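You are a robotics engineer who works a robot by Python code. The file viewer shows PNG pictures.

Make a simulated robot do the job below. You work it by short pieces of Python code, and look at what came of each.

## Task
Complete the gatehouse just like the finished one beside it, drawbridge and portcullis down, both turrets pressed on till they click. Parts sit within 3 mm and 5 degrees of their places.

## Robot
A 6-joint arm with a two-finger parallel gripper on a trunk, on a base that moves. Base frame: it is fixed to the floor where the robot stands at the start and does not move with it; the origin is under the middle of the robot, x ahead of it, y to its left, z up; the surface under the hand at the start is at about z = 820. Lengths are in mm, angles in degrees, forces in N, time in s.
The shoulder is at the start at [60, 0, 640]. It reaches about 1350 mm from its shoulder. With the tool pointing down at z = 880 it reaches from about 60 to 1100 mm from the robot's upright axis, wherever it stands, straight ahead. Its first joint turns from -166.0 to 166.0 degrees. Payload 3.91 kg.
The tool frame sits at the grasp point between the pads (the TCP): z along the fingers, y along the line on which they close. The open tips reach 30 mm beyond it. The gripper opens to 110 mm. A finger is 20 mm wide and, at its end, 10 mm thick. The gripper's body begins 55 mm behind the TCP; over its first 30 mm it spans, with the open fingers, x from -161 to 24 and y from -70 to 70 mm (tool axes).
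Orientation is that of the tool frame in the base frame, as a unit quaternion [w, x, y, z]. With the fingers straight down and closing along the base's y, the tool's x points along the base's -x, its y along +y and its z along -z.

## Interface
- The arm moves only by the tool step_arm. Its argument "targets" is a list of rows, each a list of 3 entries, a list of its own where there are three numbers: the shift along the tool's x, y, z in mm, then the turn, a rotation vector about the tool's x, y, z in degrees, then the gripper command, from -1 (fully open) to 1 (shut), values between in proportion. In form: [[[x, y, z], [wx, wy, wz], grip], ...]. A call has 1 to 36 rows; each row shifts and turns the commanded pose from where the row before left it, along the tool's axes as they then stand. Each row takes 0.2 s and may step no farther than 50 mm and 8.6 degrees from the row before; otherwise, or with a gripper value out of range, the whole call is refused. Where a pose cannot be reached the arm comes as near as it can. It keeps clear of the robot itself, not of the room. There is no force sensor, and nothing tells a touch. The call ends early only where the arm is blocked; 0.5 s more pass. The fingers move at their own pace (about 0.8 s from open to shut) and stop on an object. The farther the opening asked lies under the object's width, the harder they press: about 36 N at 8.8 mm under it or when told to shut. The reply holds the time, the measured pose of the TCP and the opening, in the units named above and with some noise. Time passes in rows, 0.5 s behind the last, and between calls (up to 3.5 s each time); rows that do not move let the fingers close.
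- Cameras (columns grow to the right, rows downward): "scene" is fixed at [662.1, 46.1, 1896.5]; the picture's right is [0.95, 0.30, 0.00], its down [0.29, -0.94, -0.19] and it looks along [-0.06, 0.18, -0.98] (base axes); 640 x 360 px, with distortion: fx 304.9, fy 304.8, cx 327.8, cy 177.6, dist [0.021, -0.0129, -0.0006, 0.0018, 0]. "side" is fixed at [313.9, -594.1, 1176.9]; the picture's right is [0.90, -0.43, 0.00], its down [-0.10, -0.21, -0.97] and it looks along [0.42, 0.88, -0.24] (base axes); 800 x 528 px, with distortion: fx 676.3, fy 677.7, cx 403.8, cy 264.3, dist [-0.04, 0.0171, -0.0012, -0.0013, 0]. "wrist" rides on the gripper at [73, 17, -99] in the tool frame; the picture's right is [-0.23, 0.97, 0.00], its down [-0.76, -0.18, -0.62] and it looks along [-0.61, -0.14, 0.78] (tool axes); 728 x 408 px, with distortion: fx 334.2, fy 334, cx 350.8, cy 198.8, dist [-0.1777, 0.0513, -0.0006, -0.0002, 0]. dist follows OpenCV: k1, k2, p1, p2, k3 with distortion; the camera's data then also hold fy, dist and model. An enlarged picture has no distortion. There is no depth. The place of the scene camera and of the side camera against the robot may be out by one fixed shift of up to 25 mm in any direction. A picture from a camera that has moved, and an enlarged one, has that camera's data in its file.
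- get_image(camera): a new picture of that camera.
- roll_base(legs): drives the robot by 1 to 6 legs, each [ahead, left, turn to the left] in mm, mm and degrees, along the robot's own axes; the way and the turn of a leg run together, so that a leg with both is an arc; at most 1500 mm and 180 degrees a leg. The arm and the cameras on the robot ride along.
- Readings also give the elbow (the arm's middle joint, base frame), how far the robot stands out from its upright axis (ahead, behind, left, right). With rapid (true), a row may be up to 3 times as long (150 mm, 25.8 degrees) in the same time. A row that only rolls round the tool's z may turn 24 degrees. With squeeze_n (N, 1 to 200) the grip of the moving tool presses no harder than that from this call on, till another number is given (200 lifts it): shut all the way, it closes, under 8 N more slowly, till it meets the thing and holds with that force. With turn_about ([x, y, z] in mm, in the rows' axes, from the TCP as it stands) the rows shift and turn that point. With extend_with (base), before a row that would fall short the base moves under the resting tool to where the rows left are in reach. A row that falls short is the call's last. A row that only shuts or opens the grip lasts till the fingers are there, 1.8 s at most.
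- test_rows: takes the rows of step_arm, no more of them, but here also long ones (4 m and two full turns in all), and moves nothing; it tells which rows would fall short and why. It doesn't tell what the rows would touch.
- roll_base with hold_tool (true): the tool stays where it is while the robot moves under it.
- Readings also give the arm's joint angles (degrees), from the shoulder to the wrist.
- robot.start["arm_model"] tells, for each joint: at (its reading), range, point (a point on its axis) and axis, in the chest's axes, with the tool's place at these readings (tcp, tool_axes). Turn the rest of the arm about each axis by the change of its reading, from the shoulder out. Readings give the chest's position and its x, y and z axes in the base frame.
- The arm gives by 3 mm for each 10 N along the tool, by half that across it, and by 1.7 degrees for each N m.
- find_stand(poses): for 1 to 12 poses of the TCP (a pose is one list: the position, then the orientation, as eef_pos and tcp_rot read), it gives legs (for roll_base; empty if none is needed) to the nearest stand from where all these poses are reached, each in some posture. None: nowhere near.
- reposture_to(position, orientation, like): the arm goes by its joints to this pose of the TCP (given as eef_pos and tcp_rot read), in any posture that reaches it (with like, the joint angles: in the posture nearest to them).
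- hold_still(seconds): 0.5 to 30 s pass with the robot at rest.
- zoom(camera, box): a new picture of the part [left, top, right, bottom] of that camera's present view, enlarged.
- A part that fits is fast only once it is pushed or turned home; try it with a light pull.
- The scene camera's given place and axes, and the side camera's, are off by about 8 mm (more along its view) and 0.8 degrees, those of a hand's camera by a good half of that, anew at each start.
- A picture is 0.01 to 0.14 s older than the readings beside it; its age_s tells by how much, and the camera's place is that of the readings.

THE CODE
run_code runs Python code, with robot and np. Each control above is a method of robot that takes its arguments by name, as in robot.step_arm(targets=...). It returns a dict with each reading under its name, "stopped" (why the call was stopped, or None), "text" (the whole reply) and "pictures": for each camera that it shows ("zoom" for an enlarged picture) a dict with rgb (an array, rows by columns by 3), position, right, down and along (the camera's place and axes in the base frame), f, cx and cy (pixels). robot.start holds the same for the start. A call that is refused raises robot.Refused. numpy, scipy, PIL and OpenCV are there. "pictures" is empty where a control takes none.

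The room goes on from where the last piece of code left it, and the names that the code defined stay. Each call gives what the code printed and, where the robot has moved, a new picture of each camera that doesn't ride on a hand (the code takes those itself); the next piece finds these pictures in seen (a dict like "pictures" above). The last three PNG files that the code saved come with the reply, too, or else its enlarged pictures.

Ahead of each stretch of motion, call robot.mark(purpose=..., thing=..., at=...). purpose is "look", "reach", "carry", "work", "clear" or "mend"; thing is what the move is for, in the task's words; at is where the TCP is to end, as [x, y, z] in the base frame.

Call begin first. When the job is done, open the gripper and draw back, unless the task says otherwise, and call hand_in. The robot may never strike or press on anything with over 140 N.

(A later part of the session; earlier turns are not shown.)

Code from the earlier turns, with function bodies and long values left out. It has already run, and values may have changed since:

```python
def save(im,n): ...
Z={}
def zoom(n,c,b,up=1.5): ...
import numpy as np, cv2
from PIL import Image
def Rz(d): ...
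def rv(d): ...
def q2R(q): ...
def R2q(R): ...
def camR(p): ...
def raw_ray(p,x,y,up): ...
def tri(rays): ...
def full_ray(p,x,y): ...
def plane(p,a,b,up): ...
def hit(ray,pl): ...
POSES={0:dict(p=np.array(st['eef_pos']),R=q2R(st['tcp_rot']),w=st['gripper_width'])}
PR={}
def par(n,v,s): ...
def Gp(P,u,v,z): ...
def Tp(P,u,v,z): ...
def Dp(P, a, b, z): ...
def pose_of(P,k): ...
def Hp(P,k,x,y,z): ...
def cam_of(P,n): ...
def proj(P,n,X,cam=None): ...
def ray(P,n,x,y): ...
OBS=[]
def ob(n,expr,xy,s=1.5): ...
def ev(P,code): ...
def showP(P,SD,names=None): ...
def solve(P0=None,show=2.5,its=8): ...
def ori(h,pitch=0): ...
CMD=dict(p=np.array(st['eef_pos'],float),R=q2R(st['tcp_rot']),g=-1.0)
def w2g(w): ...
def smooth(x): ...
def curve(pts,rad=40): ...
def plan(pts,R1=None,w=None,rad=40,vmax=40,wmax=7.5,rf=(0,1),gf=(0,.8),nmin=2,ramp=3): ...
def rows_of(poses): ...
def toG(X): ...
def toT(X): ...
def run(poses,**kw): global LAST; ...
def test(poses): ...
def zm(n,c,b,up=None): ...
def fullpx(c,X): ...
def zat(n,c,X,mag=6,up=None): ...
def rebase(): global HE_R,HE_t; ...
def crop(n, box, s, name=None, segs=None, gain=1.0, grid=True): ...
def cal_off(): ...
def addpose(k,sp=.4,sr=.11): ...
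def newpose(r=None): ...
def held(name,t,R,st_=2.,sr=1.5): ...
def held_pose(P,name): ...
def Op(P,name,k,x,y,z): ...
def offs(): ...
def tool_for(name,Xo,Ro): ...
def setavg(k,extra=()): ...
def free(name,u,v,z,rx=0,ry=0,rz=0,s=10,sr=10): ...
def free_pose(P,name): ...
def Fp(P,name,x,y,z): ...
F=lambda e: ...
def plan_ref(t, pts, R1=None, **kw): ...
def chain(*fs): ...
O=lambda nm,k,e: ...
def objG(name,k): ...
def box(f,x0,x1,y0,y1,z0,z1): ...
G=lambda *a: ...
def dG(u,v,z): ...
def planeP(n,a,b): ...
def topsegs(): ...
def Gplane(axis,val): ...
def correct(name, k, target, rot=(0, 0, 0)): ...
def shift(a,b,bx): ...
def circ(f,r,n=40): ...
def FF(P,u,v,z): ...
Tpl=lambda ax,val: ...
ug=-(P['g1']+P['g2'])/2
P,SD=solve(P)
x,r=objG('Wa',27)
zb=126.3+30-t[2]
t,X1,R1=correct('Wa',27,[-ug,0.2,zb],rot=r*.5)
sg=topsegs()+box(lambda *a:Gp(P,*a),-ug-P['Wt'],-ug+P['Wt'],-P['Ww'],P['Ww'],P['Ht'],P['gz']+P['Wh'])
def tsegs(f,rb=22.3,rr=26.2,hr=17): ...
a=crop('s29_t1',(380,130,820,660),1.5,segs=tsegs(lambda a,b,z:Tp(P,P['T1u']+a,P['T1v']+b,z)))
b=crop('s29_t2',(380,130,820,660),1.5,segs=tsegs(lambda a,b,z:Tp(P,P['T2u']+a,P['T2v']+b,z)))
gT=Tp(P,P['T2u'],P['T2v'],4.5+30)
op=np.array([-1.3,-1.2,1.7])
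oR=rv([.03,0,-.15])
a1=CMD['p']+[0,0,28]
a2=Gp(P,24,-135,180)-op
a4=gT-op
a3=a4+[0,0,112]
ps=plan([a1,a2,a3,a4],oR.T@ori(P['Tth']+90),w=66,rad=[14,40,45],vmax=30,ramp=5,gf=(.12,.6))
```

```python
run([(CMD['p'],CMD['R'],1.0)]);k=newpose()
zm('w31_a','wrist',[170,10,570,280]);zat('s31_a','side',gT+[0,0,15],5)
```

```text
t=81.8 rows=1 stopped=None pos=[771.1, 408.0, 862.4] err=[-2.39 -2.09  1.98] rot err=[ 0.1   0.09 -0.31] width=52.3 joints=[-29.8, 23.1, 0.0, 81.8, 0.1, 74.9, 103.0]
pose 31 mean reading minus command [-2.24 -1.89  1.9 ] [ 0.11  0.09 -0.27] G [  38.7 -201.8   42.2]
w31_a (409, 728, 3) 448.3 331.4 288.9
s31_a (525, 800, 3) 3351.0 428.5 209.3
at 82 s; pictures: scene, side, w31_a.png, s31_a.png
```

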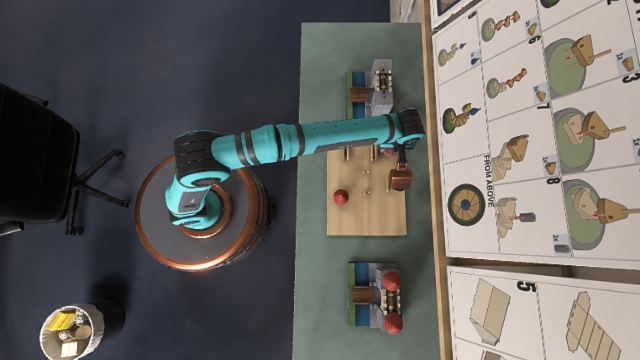

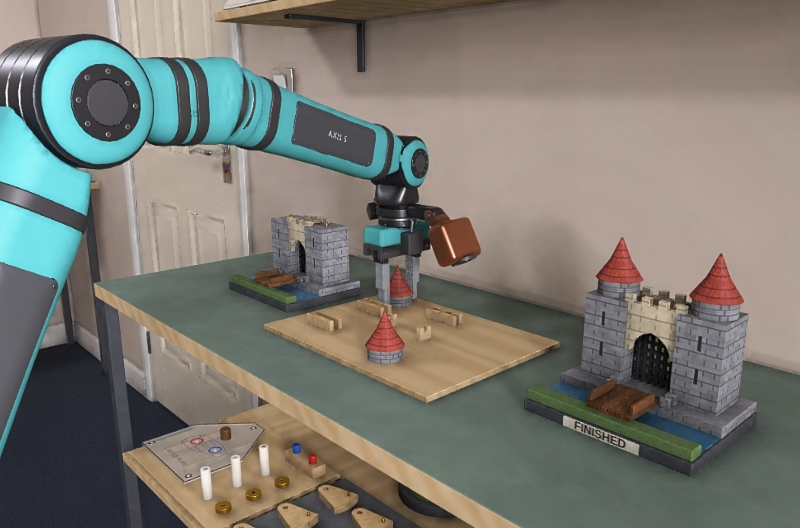

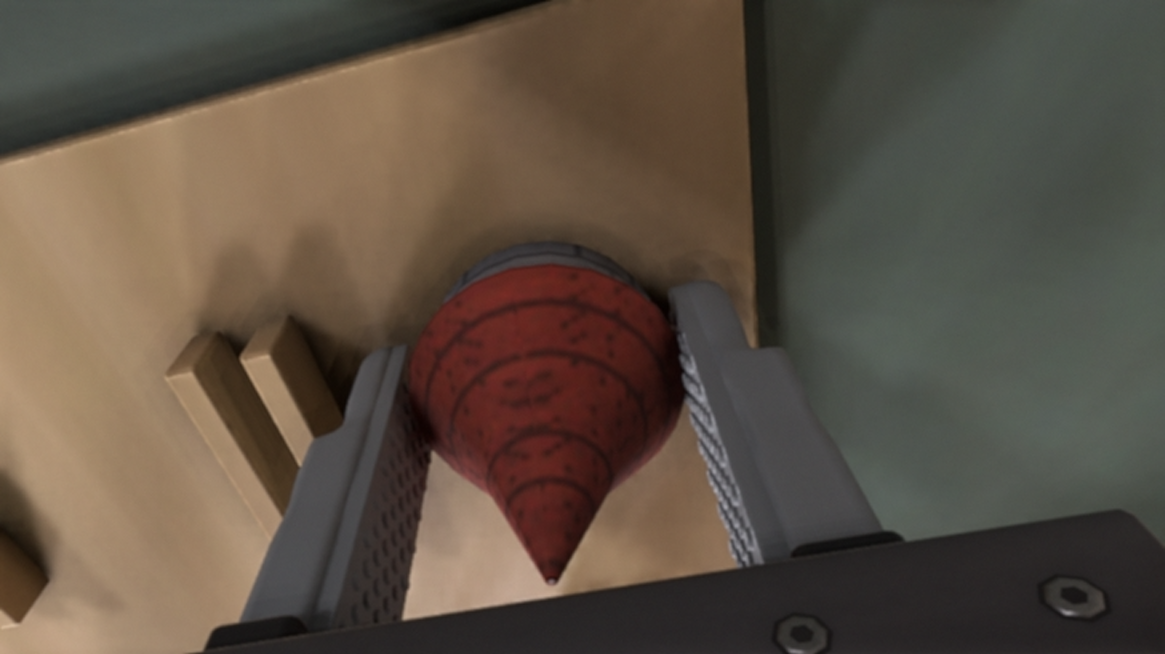

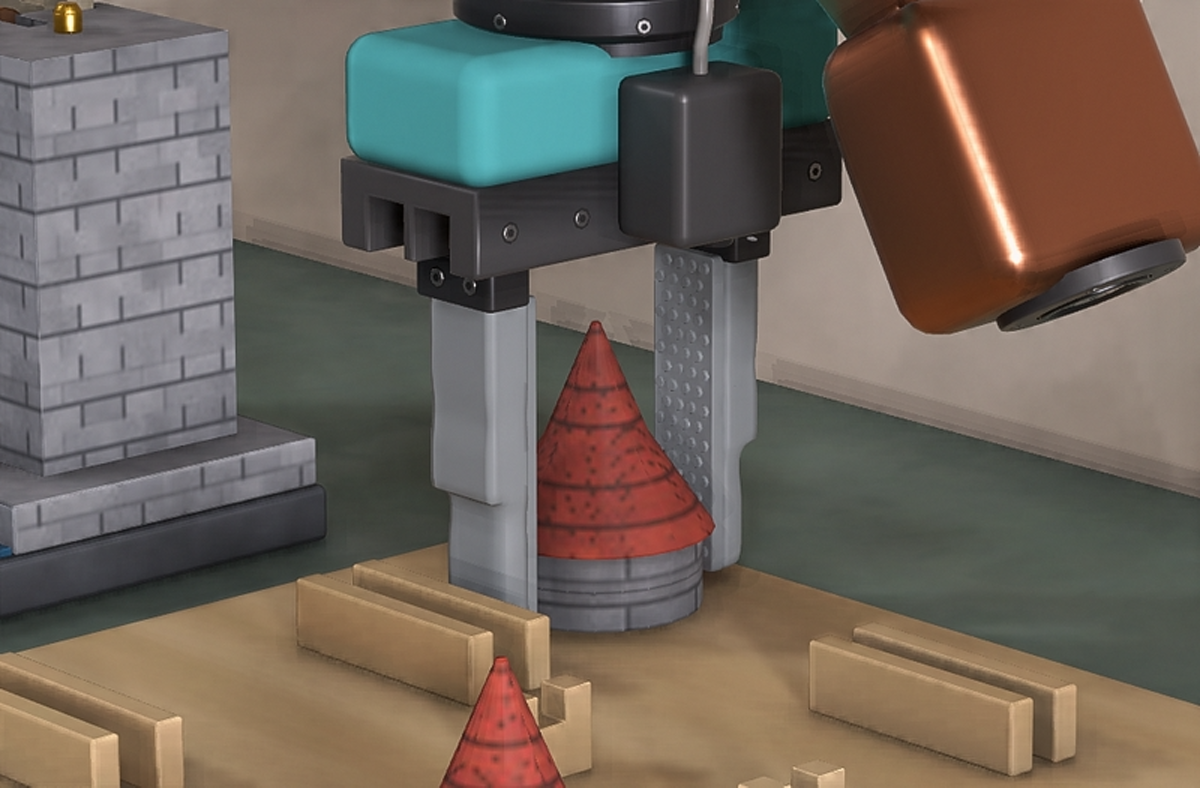

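```python
setavg(30,[Z['w30_a']]);addpose(30);setavg(31,[Z['w31_a']]);addpose(31)
par('rr',26.9,.5);par('hr',18,.7);par('rb',24,.5)
NA=[0]
def obcirc(n,fmt,r,z,pts,s=1.5):
    for q in pts:
        A=np.linspace(0,2*np.pi,360);X=np.array([ev(P,fmt.format(f'{r}*np.cos({a}),{r}*np.sin({a}),{z}')) for a in A[::4]])
        a0=A[::4][np.argmin(np.linalg.norm(proj(P,n,X)-q,axis=1))];NA[0]+=1;nm=f'ang{NA[0]}';par(nm,a0,.5);P[nm]=a0
        ob(n,fmt.format(f'{r}*np.cos({nm}),{r}*np.sin({nm}),{z}'),q,s)
for n_ in('rr','hr','rb'): P[n_]=PR[n_][0]
ob('w30_a','T(T2u,T2v,Tuh)',(551,575),1.7);ob('s30_a','T(T2u,T2v,Tuh)',(597,322),1.5)
for k_,Q in [(30,[(512,229),(583,215),(816,169)]),(31,[(510,232),(582,218),(815,171)])]:
    for y,q in zip(['-sy2','-sy1','sy2'],Q): ob(f's{k_}_a',f'H({k_},-sx,{y},sz)',q,1.5)
ob('w30_a','H(30,fx,-w30,fz)',(374,351),1.7);ob('w30_a','H(30,fx,w30,fz)',(704,282),1.7)
p_,R_=POSES[31]['p'],POSES[31]['R']
held('Tl',R_.T@(Tp(P,P['T2u'],P['T2v'],0)-p_),R_.T@Rz(P['Tth']),1.,.5)
ob('w31_a',O('Tl',31,'0,0,Tuh'),(552,581),1.7);ob('s31_a',O('Tl',31,'0,0,Tuh'),(597,322),1.5)
P,SD=solve(P);print(held_pose(P,'Tl')[0],objG('Tl',31))
t,Rh=held_pose(P,'Tl');pT,RT=tool_for('Tl',Gp(P,0,P['pegv'],P['Ht']),Rz(P['Gth']))
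op=np.array([-1.4,-.3,1.3]);oR=rv([.05,0,-.2])
s0=CMD['p']+CMD['R']@t
ps=plan_ref(t,[s0+[0,0,146],Gp(P,10,-80,153)-op,Gp(P,0,P['pegv'],153)-op,Gp(P,0,P['pegv'],136.5)-op],oR.T@RT,rad=[55,40,14],vmax=24,rf=(.2,.8),ramp=6)
print(np.array([toG(p+op+R@t) for p,R,g in ps]).round(1))
robot.mark(purpose='carry',thing='left turret',at=pT.round(1).tolist())
run(ps);k=newpose()
zm('w32_a','wrist',[170,10,570,280]);zat('s32_a','side',Gp(P,0,57,170),6);zat('c32_a','scene',Gp(P,0,30,130),6)
```

```text
rms 0.59 700 last step 0.0
   s_unf2 G(pfu,pv,Hp) [142. 581.] [-1.2 -4.8]
[-0.18486415  0.33430438 33.93877939] (array([  39.16638289, -202.22151493,    7.78946291]), array([ 0.18834027, -0.22284665,  0.30141583]))
[[ 4.030e+01 -2.007e+02  1.040e+01]
 [ 4.030e+01 -2.007e+02  1.690e+01]
 [ 4.030e+01 -2.007e+02  2.720e+01]
 [ 4.030e+01 -2.007e+02  4.130e+01]
 [ 4.030e+01 -2.007e+02  5.930e+01]
 [ 4.030e+01 -2.007e+02  8.100e+01]
 [ 4.030e+01 -2.006e+02  1.039e+02]
 [ 3.910e+01 -1.961e+02  1.262e+02]
 [ 3.580e+01 -1.827e+02  1.440e+02]
 [ 3.060e+01 -1.621e+02  1.523e+02]
 [ 2.510e+01 -1.400e+02  1.534e+02]
 [ 1.950e+01 -1.178e+02  1.532e+02]
 [ 1.450e+01 -9.550e+01  1.531e+02]
 [ 1.070e+01 -7.290e+01  1.530e+02]
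 [ 7.900e+00 -5.020e+01  1.530e+02]
 [ 6.200e+00 -2.730e+01  1.530e+02]
 [ 4.500e+00 -4.500e+00  1.530e+02]
 [ 2.900e+00  1.720e+01  1.530e+02]
 [ 1.600e+00  3.510e+01  1.530e+02]
 [ 6.000e-01  4.910e+01  1.523e+02]
 [ 1.000e-01  5.630e+01  1.455e+02]
 [ 0.000e+00  5.740e+01  1.392e+02]
 [-0.000e+00  5.740e+01  1.365e+02]]
t=86.9 rows=23 stopped=None pos=[660.3, 645.7, 989.6] err=[-0.61 -0.12  0.43] rot err=[ 0.08 -0.2   0.06] width=52.3 joints=[-47.1, 29.3, 0.0, 58.6, 0.0, 91.9, 120.3]
pose 32 mean reading minus command [-0.71 -0.51  0.75] [ 0.1  -0.24  0.02] G [  0.4  57.2 169.9]
w32_a (409, 728, 3) 448.3 331.4 288.9
s32_a (525, 800, 3) 4025.8 1078.5 674.6
c32_a (358, 640, 3) 1825.5 -11.3 808.6
at 87 s; pictures: scene, side, w32_a.png, s32_a.png, c32_a.png
```

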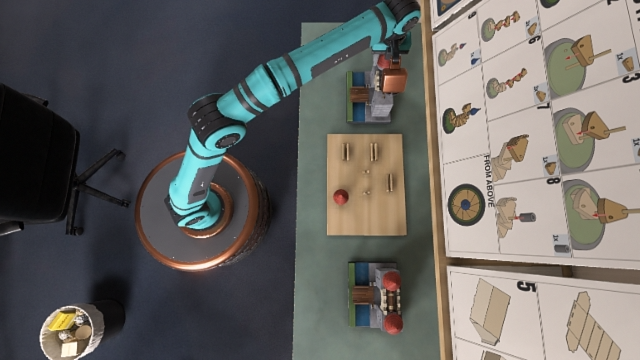

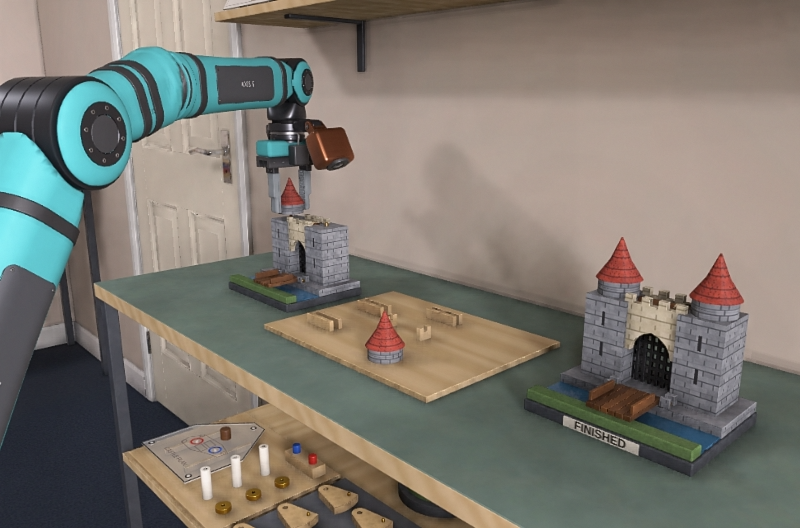

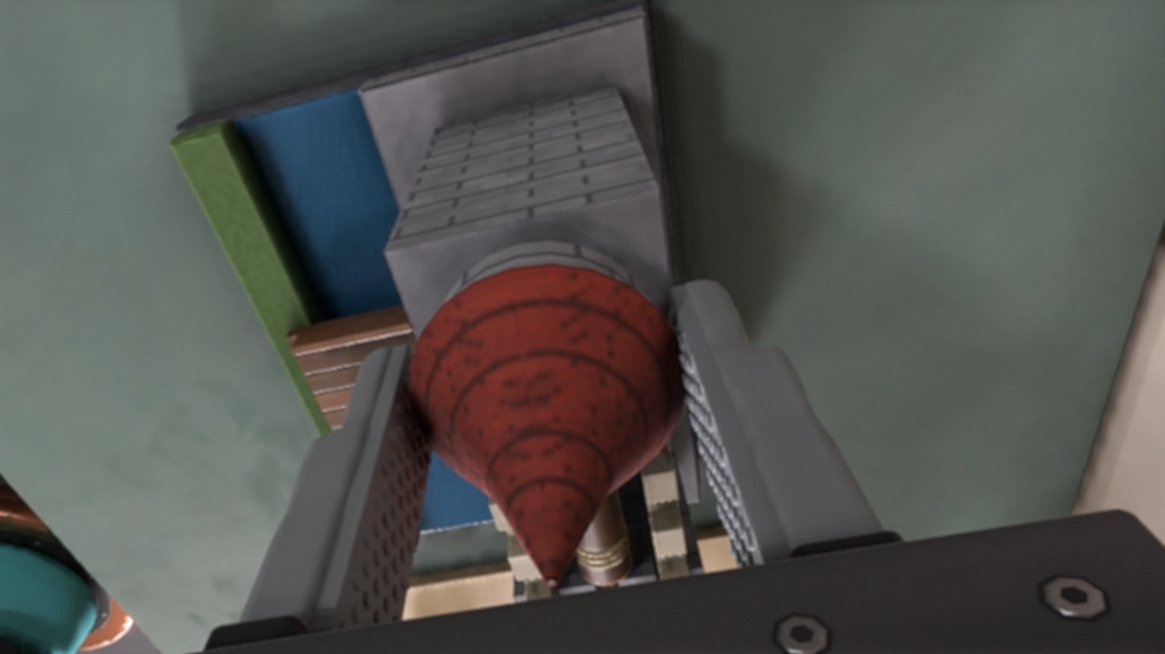

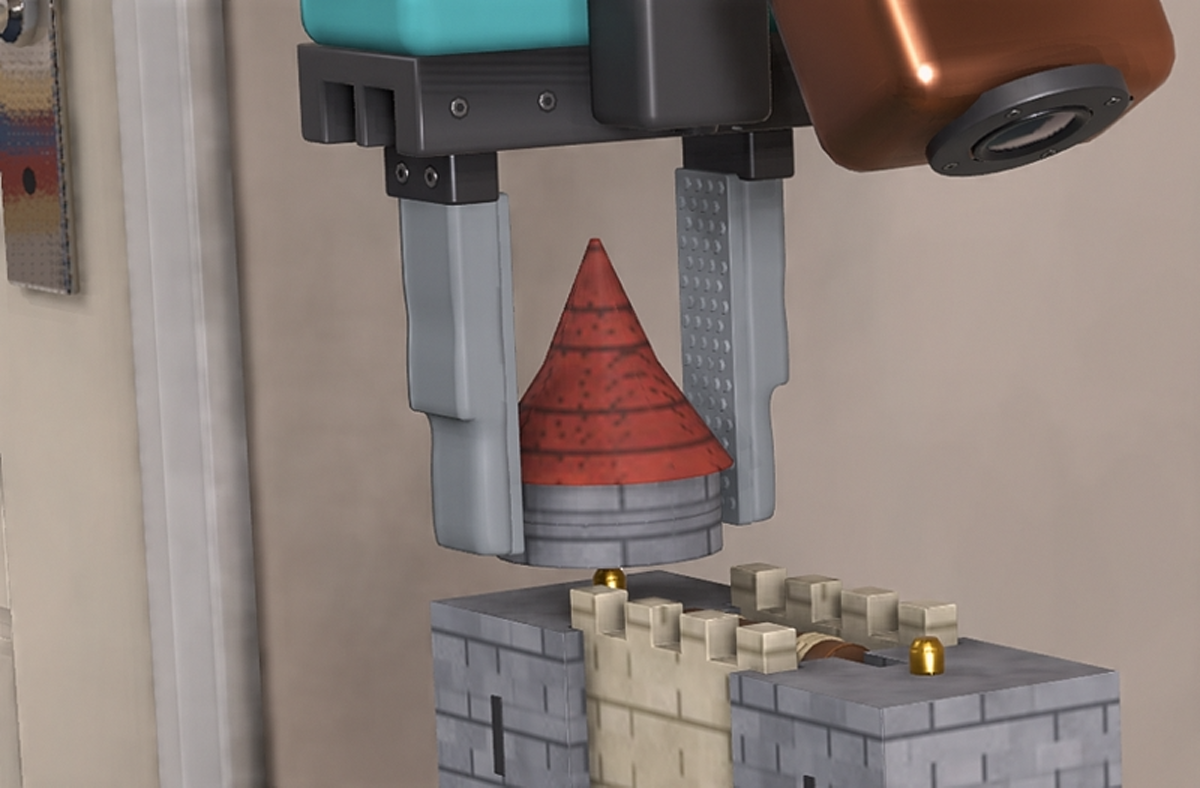

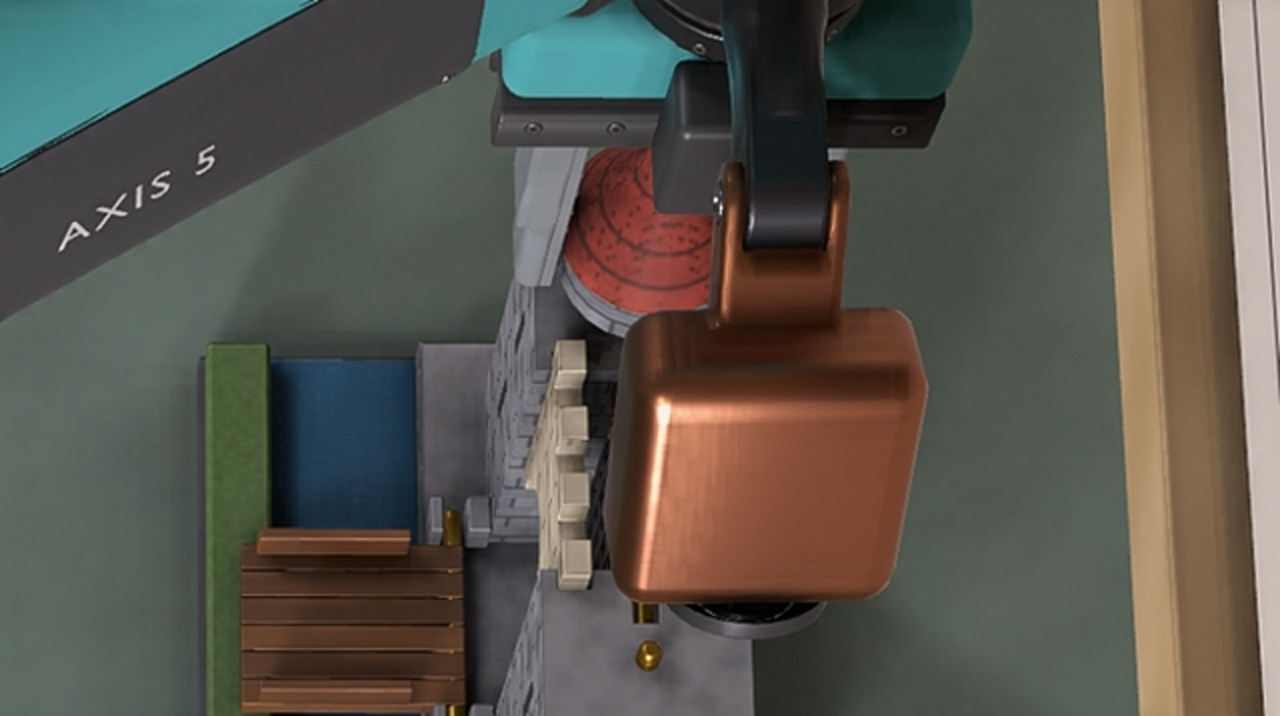

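```python
setavg(32,[Z['w32_a']]);addpose(32)
for e,q in [('G(-a,vo,Ht)',(384,251)),('G(a,vo,Ht)',(658,189)),('G(-a,vo,Hp)',(435,129)),('G(a,vo,Hp)',(616,87)),('G(pfu,pv,Hp)',(360,92)),('G(bu0,pv,Hb)',(170,143)),('G(pbu,-pv,Hp)',(700,502))]: ob('w32_a',e,q,1.8)
ob('w32_a',O('Tl',32,'0,0,Tuh'),(552,581),1.7);ob('s32_a',O('Tl',32,'0,0,Tuh'),(594,239),1.3)
ob('s32_a','H(32,-sx,-sy2,sz)',(459,106));ob('s32_a','H(32,-sx,-sy1,sz)',(547,100))
for e,q in [('-a,vo',(431,602)),('-a,-vi',(731,674)),('a,-vo',(1117,671)),('-a,-vo',(882,708))]: ob('s32_a',f'G({e},Ht)',q,1.5)
for y,q in [('-sy2',(533,128)),('-sy1',(616,128)),('sy2',(898,131))]: ob('c32_a',f'H(32,-sx,{y},sz)',q,1.5)
P,SD=solve(P);print(objG('Tl',32),P['pegv'],P['Ht'])
def tsegs(f): return [circ(lambda a,b:f(a,b,0),P['rb']),circ(lambda a,b:f(a,b,P['hr']),P['rr']),[f(0,0,0),f(0,0,P['Tuh'])]]
def pegsegs(v): return [circ(lambda a,b:Gp(P,a,v+b,P['Ht']+z),r) for z,r in[(0,3.5),(4.5,3.5),(P['pegh'],2)]]
sg=topsegs()+tsegs(lambda *a:Op(P,'Tl',32,*a))+pegsegs(P['pegv'])
crop('w32_a',(370,170,710,600),2,'k1',segs=sg,gain=1.5);crop('s32_a',(470,430,770,630),4,'k2',segs=sg,gain=1.2);crop('c32_a',(520,160,700,360),4,'k3',segs=sg,gain=1.2)
```

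```text
rms 0.59 718 last step 0.0
   s_unf2 G(pfu,pv,Hp) [142. 581.] [-1.1 -4.8]
(array([  0.45581698,  57.41196589, 136.15303911]), array([ 0.00210538, -0.19595124,  0.22804519])) 57.35655419313291 125.3631628973604
at 87 s; pictures: k1.png, k2.png, k3.png
```

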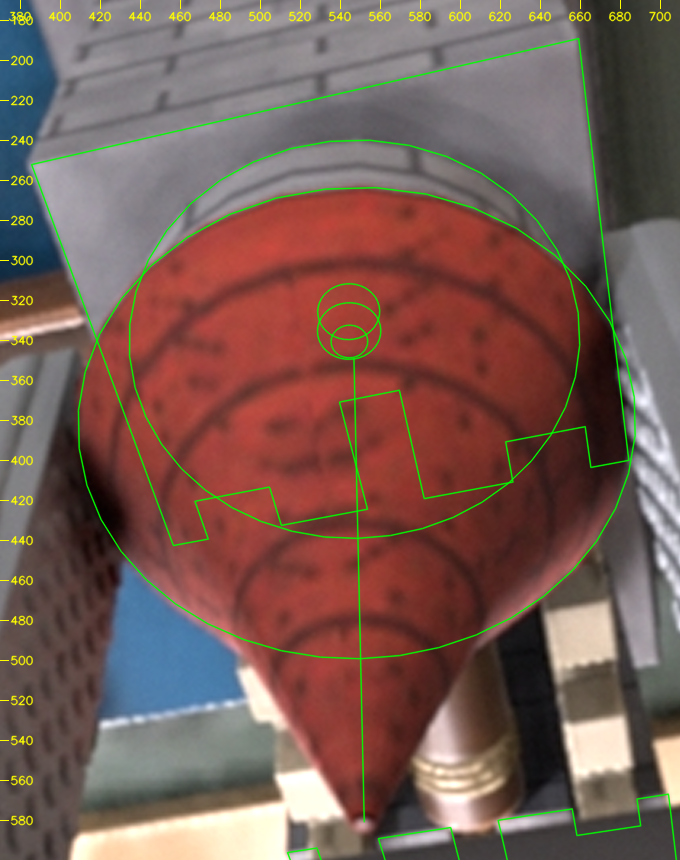

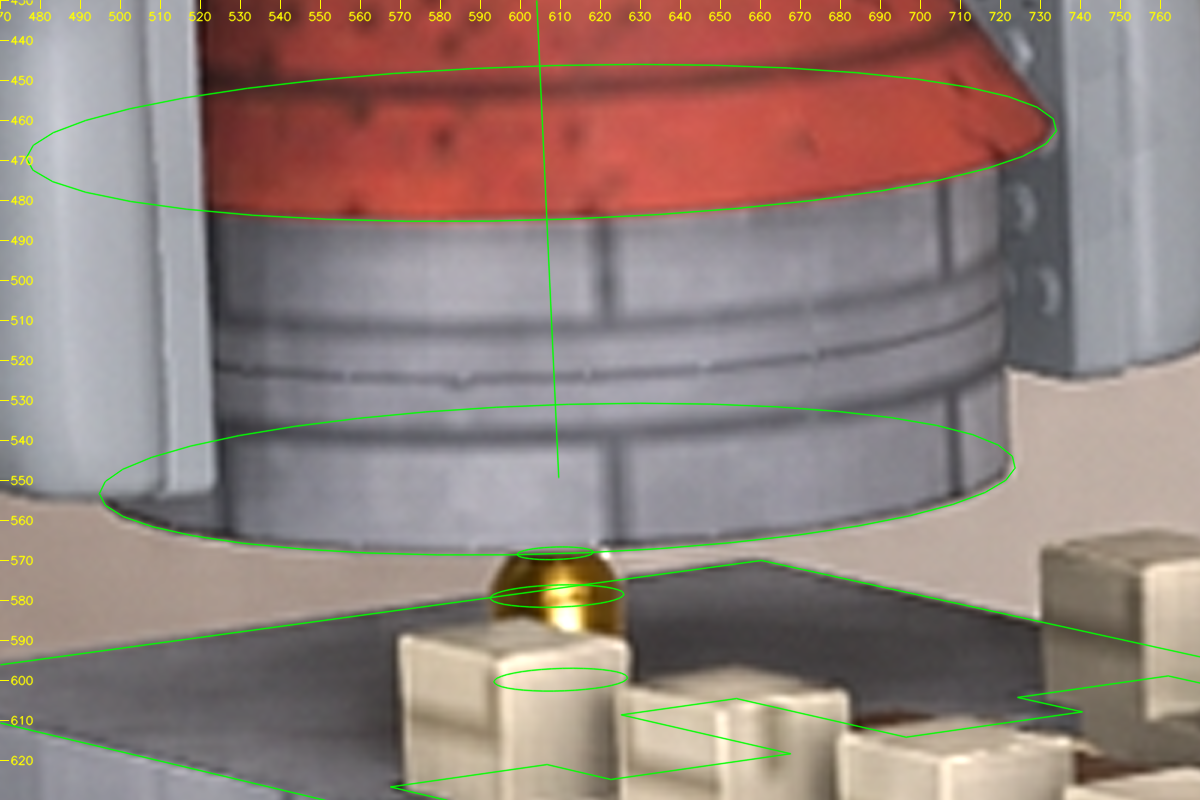

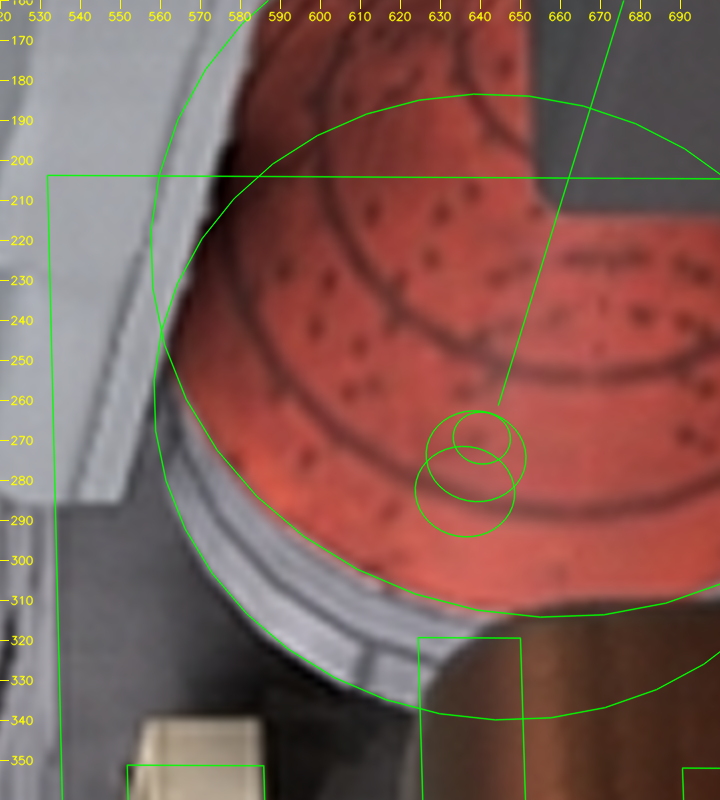

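```python
x,r=objG('Tl',32)
t,X1,R1=correct('Tl',32,[.3,P['pegv']+.25,P['Ht']-.7],rot=r*[.5,.5,1])
ps=plan_ref(t,[X1+[0,0,10.5],X1],R1,rad=.5,vmax=2.5,rf=(0,.3))
run(ps);k=newpose()
zm('w33_a','wrist',[170,10,570,280]);zat('s33_a','side',Gp(P,0,57,170),6)
print(shift('s32_a','s33_a',(540,230,660,470)),shift('s32_a','s33_a',(430,80,580,130)),shift('w32_a','w33_a',(470,290,630,520)))
sg=topsegs()+tsegs(lambda a,b,z:Gp(P,a,P['pegv']+b,P['Ht']+z))
crop('s33_a',(420,260,820,660),2,'k2',segs=sg,gain=1.2)
```

```text
t=88.6 rows=8 stopped=None pos=[659.3, 645.9, 980.6] err=[-1.46 -0.08  2.92] rot err=[ 0.18 -0.2   0.06] width=52.3 joints=[-47.1, 29.1, 0.0, 60.0, 0.0, 90.7, 120.4]
pose 33 mean reading minus command [-1.85 -0.66  2.65] [ 0.19 -0.3   0.07] G [ -0.8  57.6 160.3]
w33_a (409, 728, 3) 448.3 331.4 288.9
s33_a (525, 800, 3) 4025.8 1078.5 674.6
(array([-1.4533539, 45.55229  ], dtype=float32), 0.994) (array([-1.3724213, 47.843468 ], dtype=float32), 0.972) (array([-0.00844727, -0.10700684], dtype=float32), 0.875)
at 89 s; pictures: scene, side, w33_a.png, s33_a.png, k2.png
```

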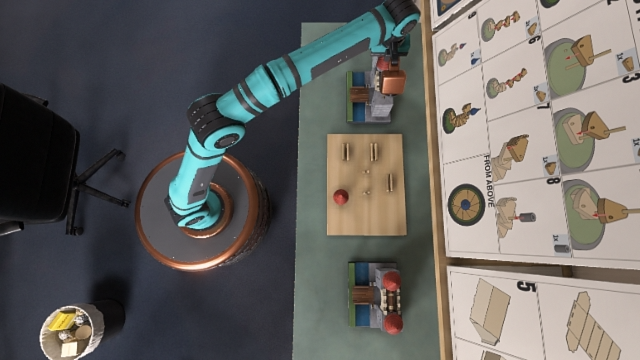

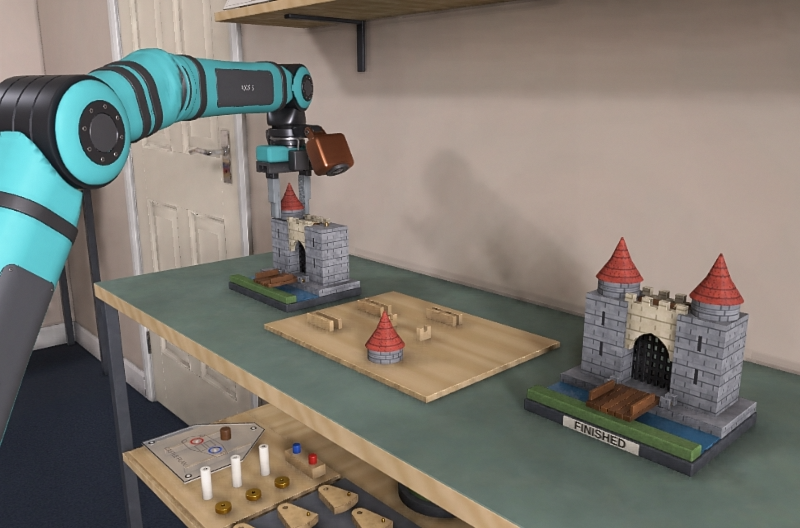

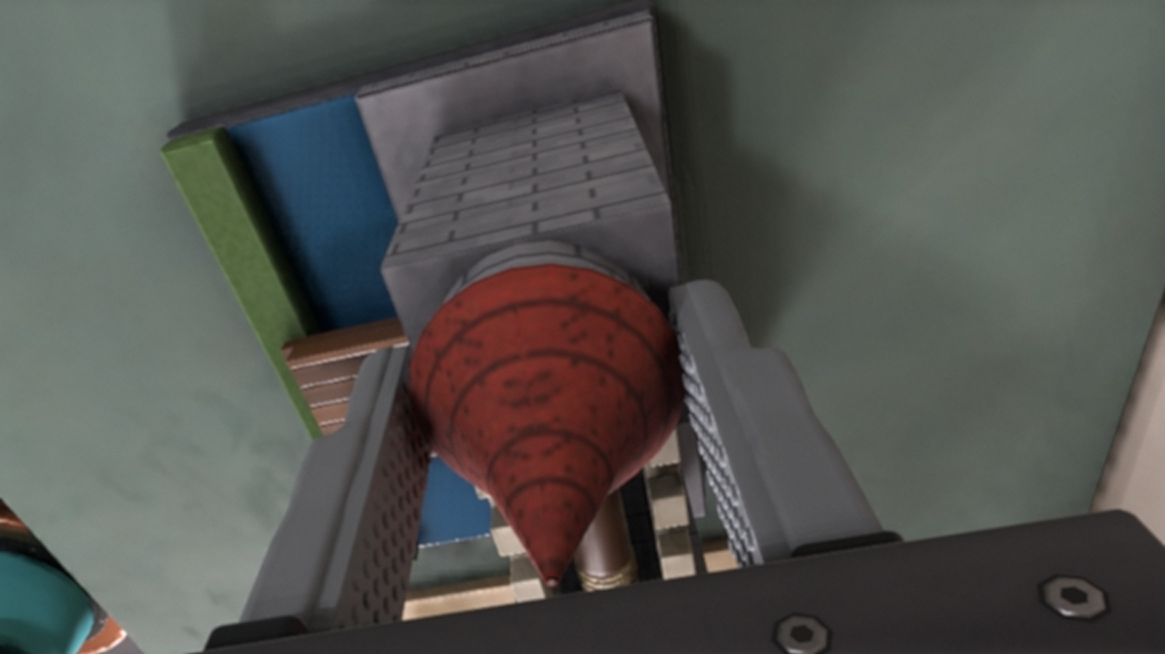

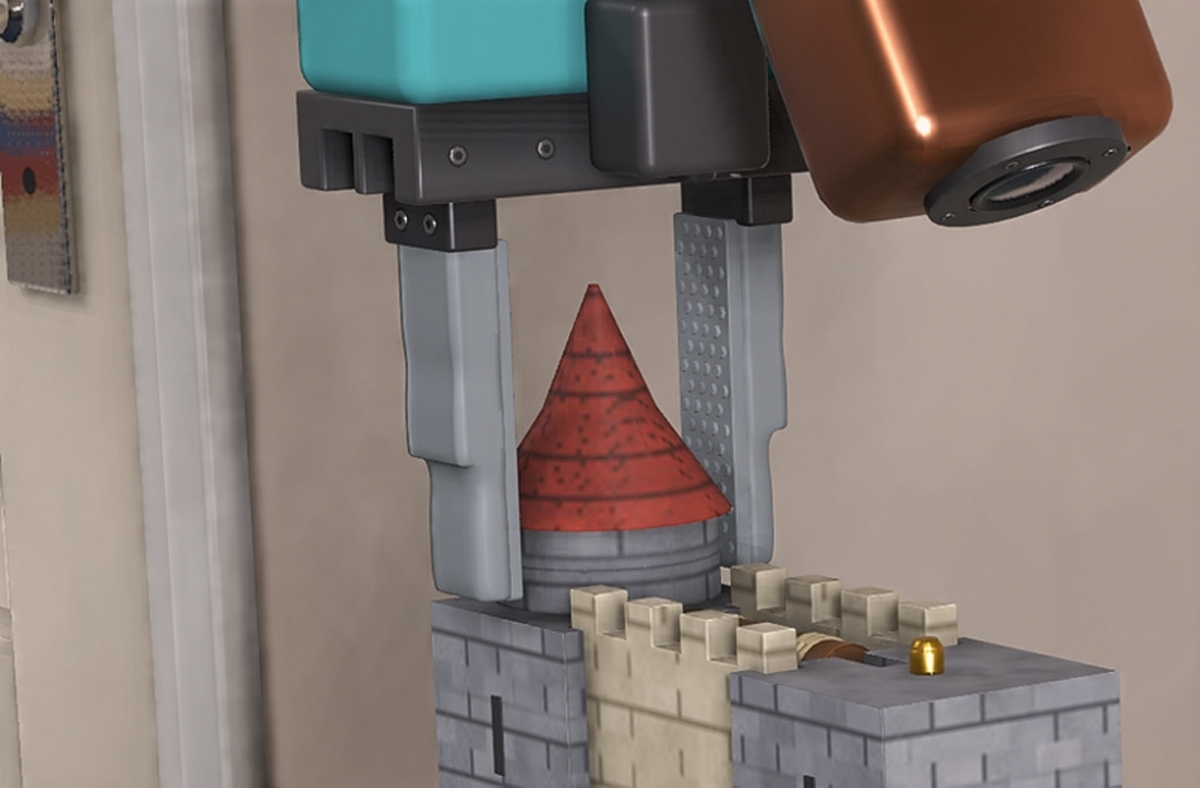

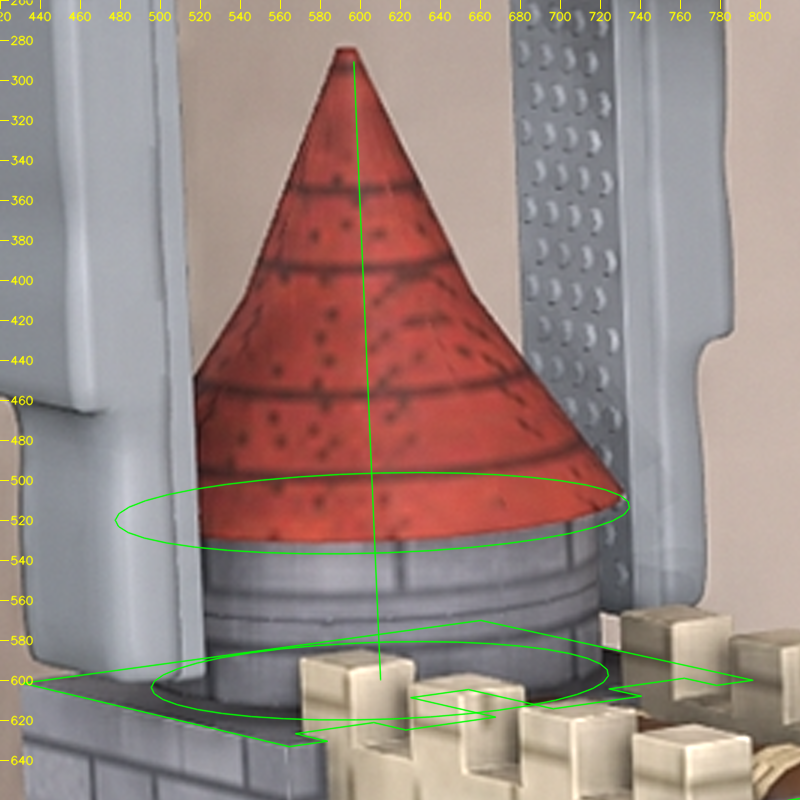

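```python
robot.mark(purpose='work',thing='left turret',at=pT.round(1).tolist())
P33=CMD['p'].copy()
ps=plan([CMD['p']+dG(.5,0,-7.5)],vmax=2,ramp=2);ps.append(ps[-1])
run(ps);k=newpose()
zm('w34_a','wrist',[170,10,570,280]);zat('s34_a','side',Gp(P,0,57,170),6)
print(shift('s33_a','s34_a',(540,275,660,515)),shift('s33_a','s34_a',(430,130,580,180)),shift('w33_a','w34_a',(470,290,630,520)))
crop('s34_a',(420,260,820,660),2,'k2',segs=sg,gain=1.2)
```

```text
t=90.1 rows=7 stopped=None pos=[659.6, 643.8, 979.4] err=[-1.64 -2.32  9.22] rot err=[ 0.18 -0.2   0.06] width=52.3 joints=[-47.1, 29.3, 0.0, 59.9, 0.1, 90.7, 120.3]
pose 34 mean reading minus command [-2.23 -1.86  9.55] [ 0.18 -0.2   0.05] G [ -1.   56.6 159.7]
w34_a (409, 728, 3) 448.3 331.4 288.9
s34_a (525, 800, 3) 4025.8 1078.5 674.6
(array([3.0029755, 4.689125 ], dtype=float32), 0.996) (array([3.1835175, 4.7449265], dtype=float32), 0.932) (array([-0.8204102,  0.8516846], dtype=float32), 0.966)
at 90 s; pictures: scene, side, w34_a.png, s34_a.png, k2.png
```

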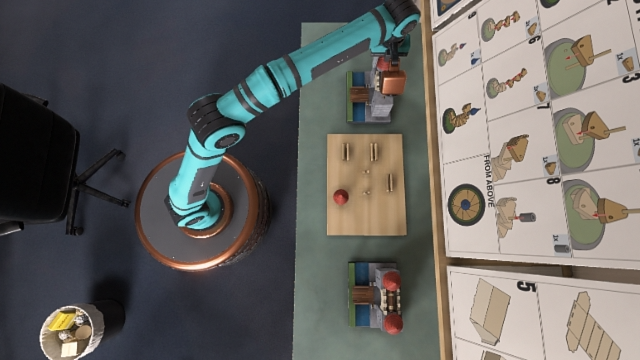

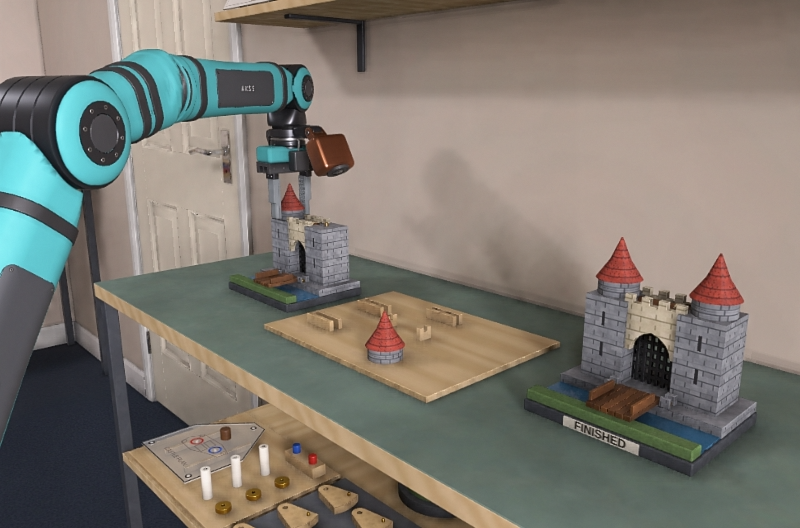

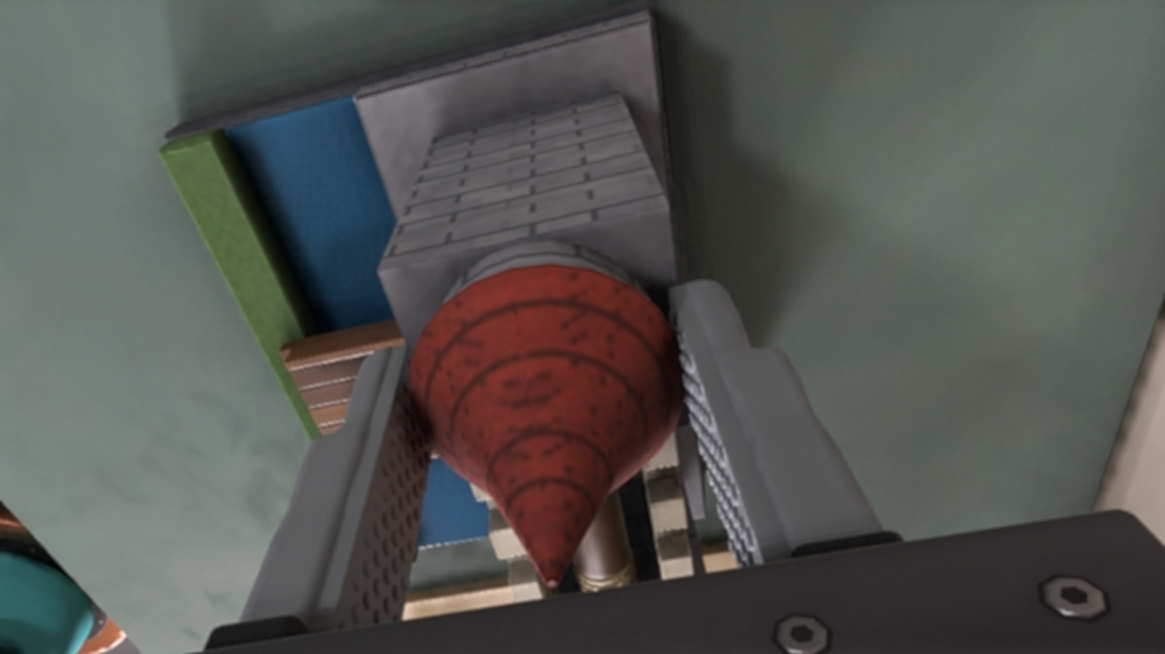

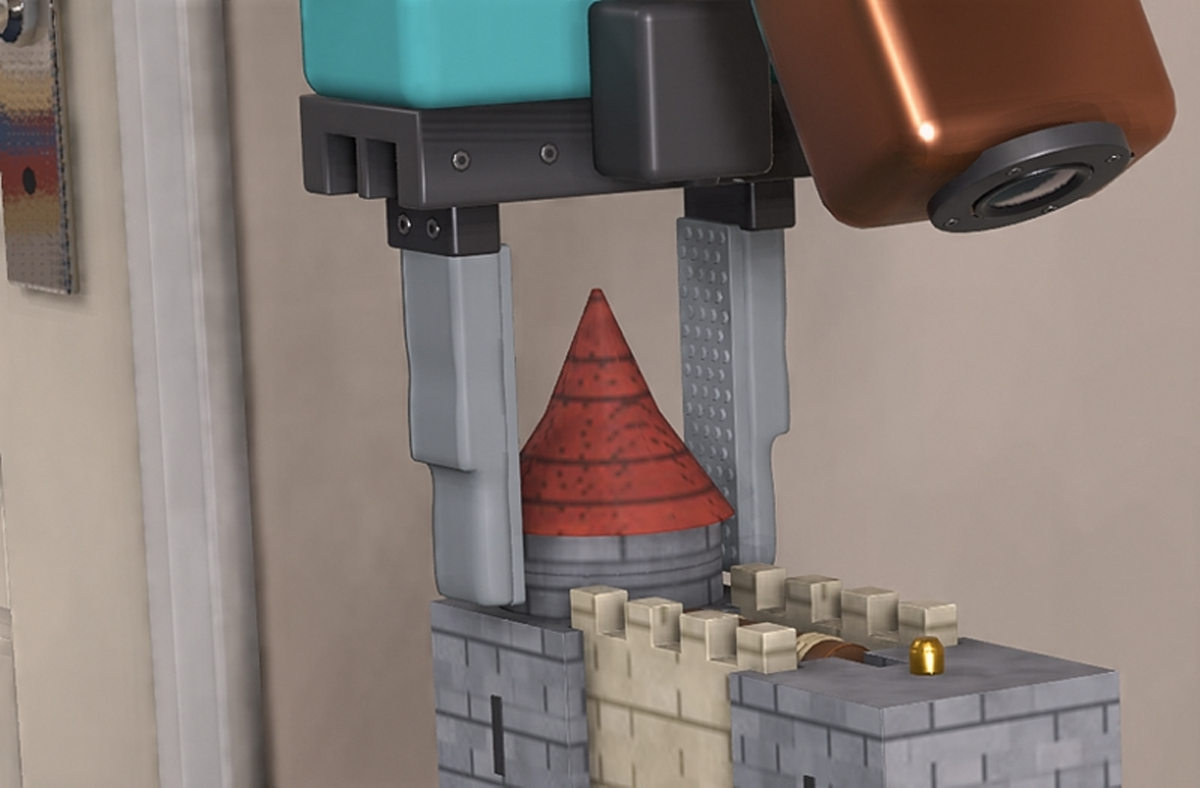

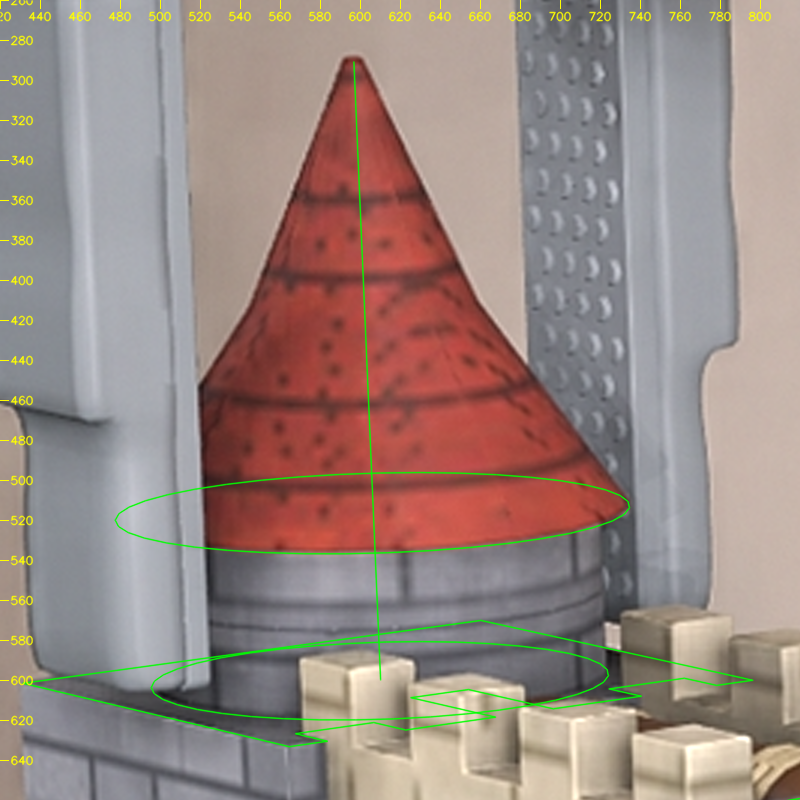

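```python
ps=plan([CMD['p']+dG(0,0,8.0)],vmax=4,ramp=1);run(ps)
zat('s35_a','side',Gp(P,0,57,170),6)
ps=[(CMD['p'],CMD['R'],1.0)]*2+plan([CMD['p']+[0,0,6]],vmax=2,ramp=1)
run(ps,squeeze_n=3);k=newpose()
zat('s36_a','side',Gp(P,0,57,170),6)
for n in('s35_a','s36_a'): print(n,'turret',shift('s34_a',n,(540,280,660,515)),'hand',shift('s34_a',n,(430,135,580,185)))
```

```text
t=90.8 rows=2 stopped=None pos=[659.6, 643.8, 979.4] err=[-1.64 -2.32  1.22] rot err=[ 0.18 -0.2   0.06] width=52.3 joints=[-47.1, 29.2, 0.0, 59.9, 0.1, 90.8, 120.3]
s35_a (525, 800, 3) 4025.8 1078.5 674.6
t=93.0 rows=6 stopped=None pos=[659.4, 646.6, 985.3] err=[-1.84  0.48  1.12] rot err=[-0.35  0.05 -0.19] width=53.2 joints=[-47.2, 29.5, 0.0, 58.9, 0.0, 91.9, 120.6]
pose 35 mean reading minus command [-2.13 -0.02  1.1 ] [-0.28 -0.01 -0.16] G [ -0.4  58.3 165.3]
s36_a (525, 800, 3) 4025.8 1078.5 674.6
s35_a turret (array([ 0.10684204, -0.10654449], dtype=float32), 0.998) hand (array([ 0.19482422, -0.22584915], dtype=float32), 0.958)
s36_a turret (array([  2.674347, -10.445091], dtype=float32), 0.992) hand (array([ -1.3254089, -30.255878 ], dtype=float32), 0.942)
at 93 s; pictures: scene, side, s35_a.png, s36_a.png
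```

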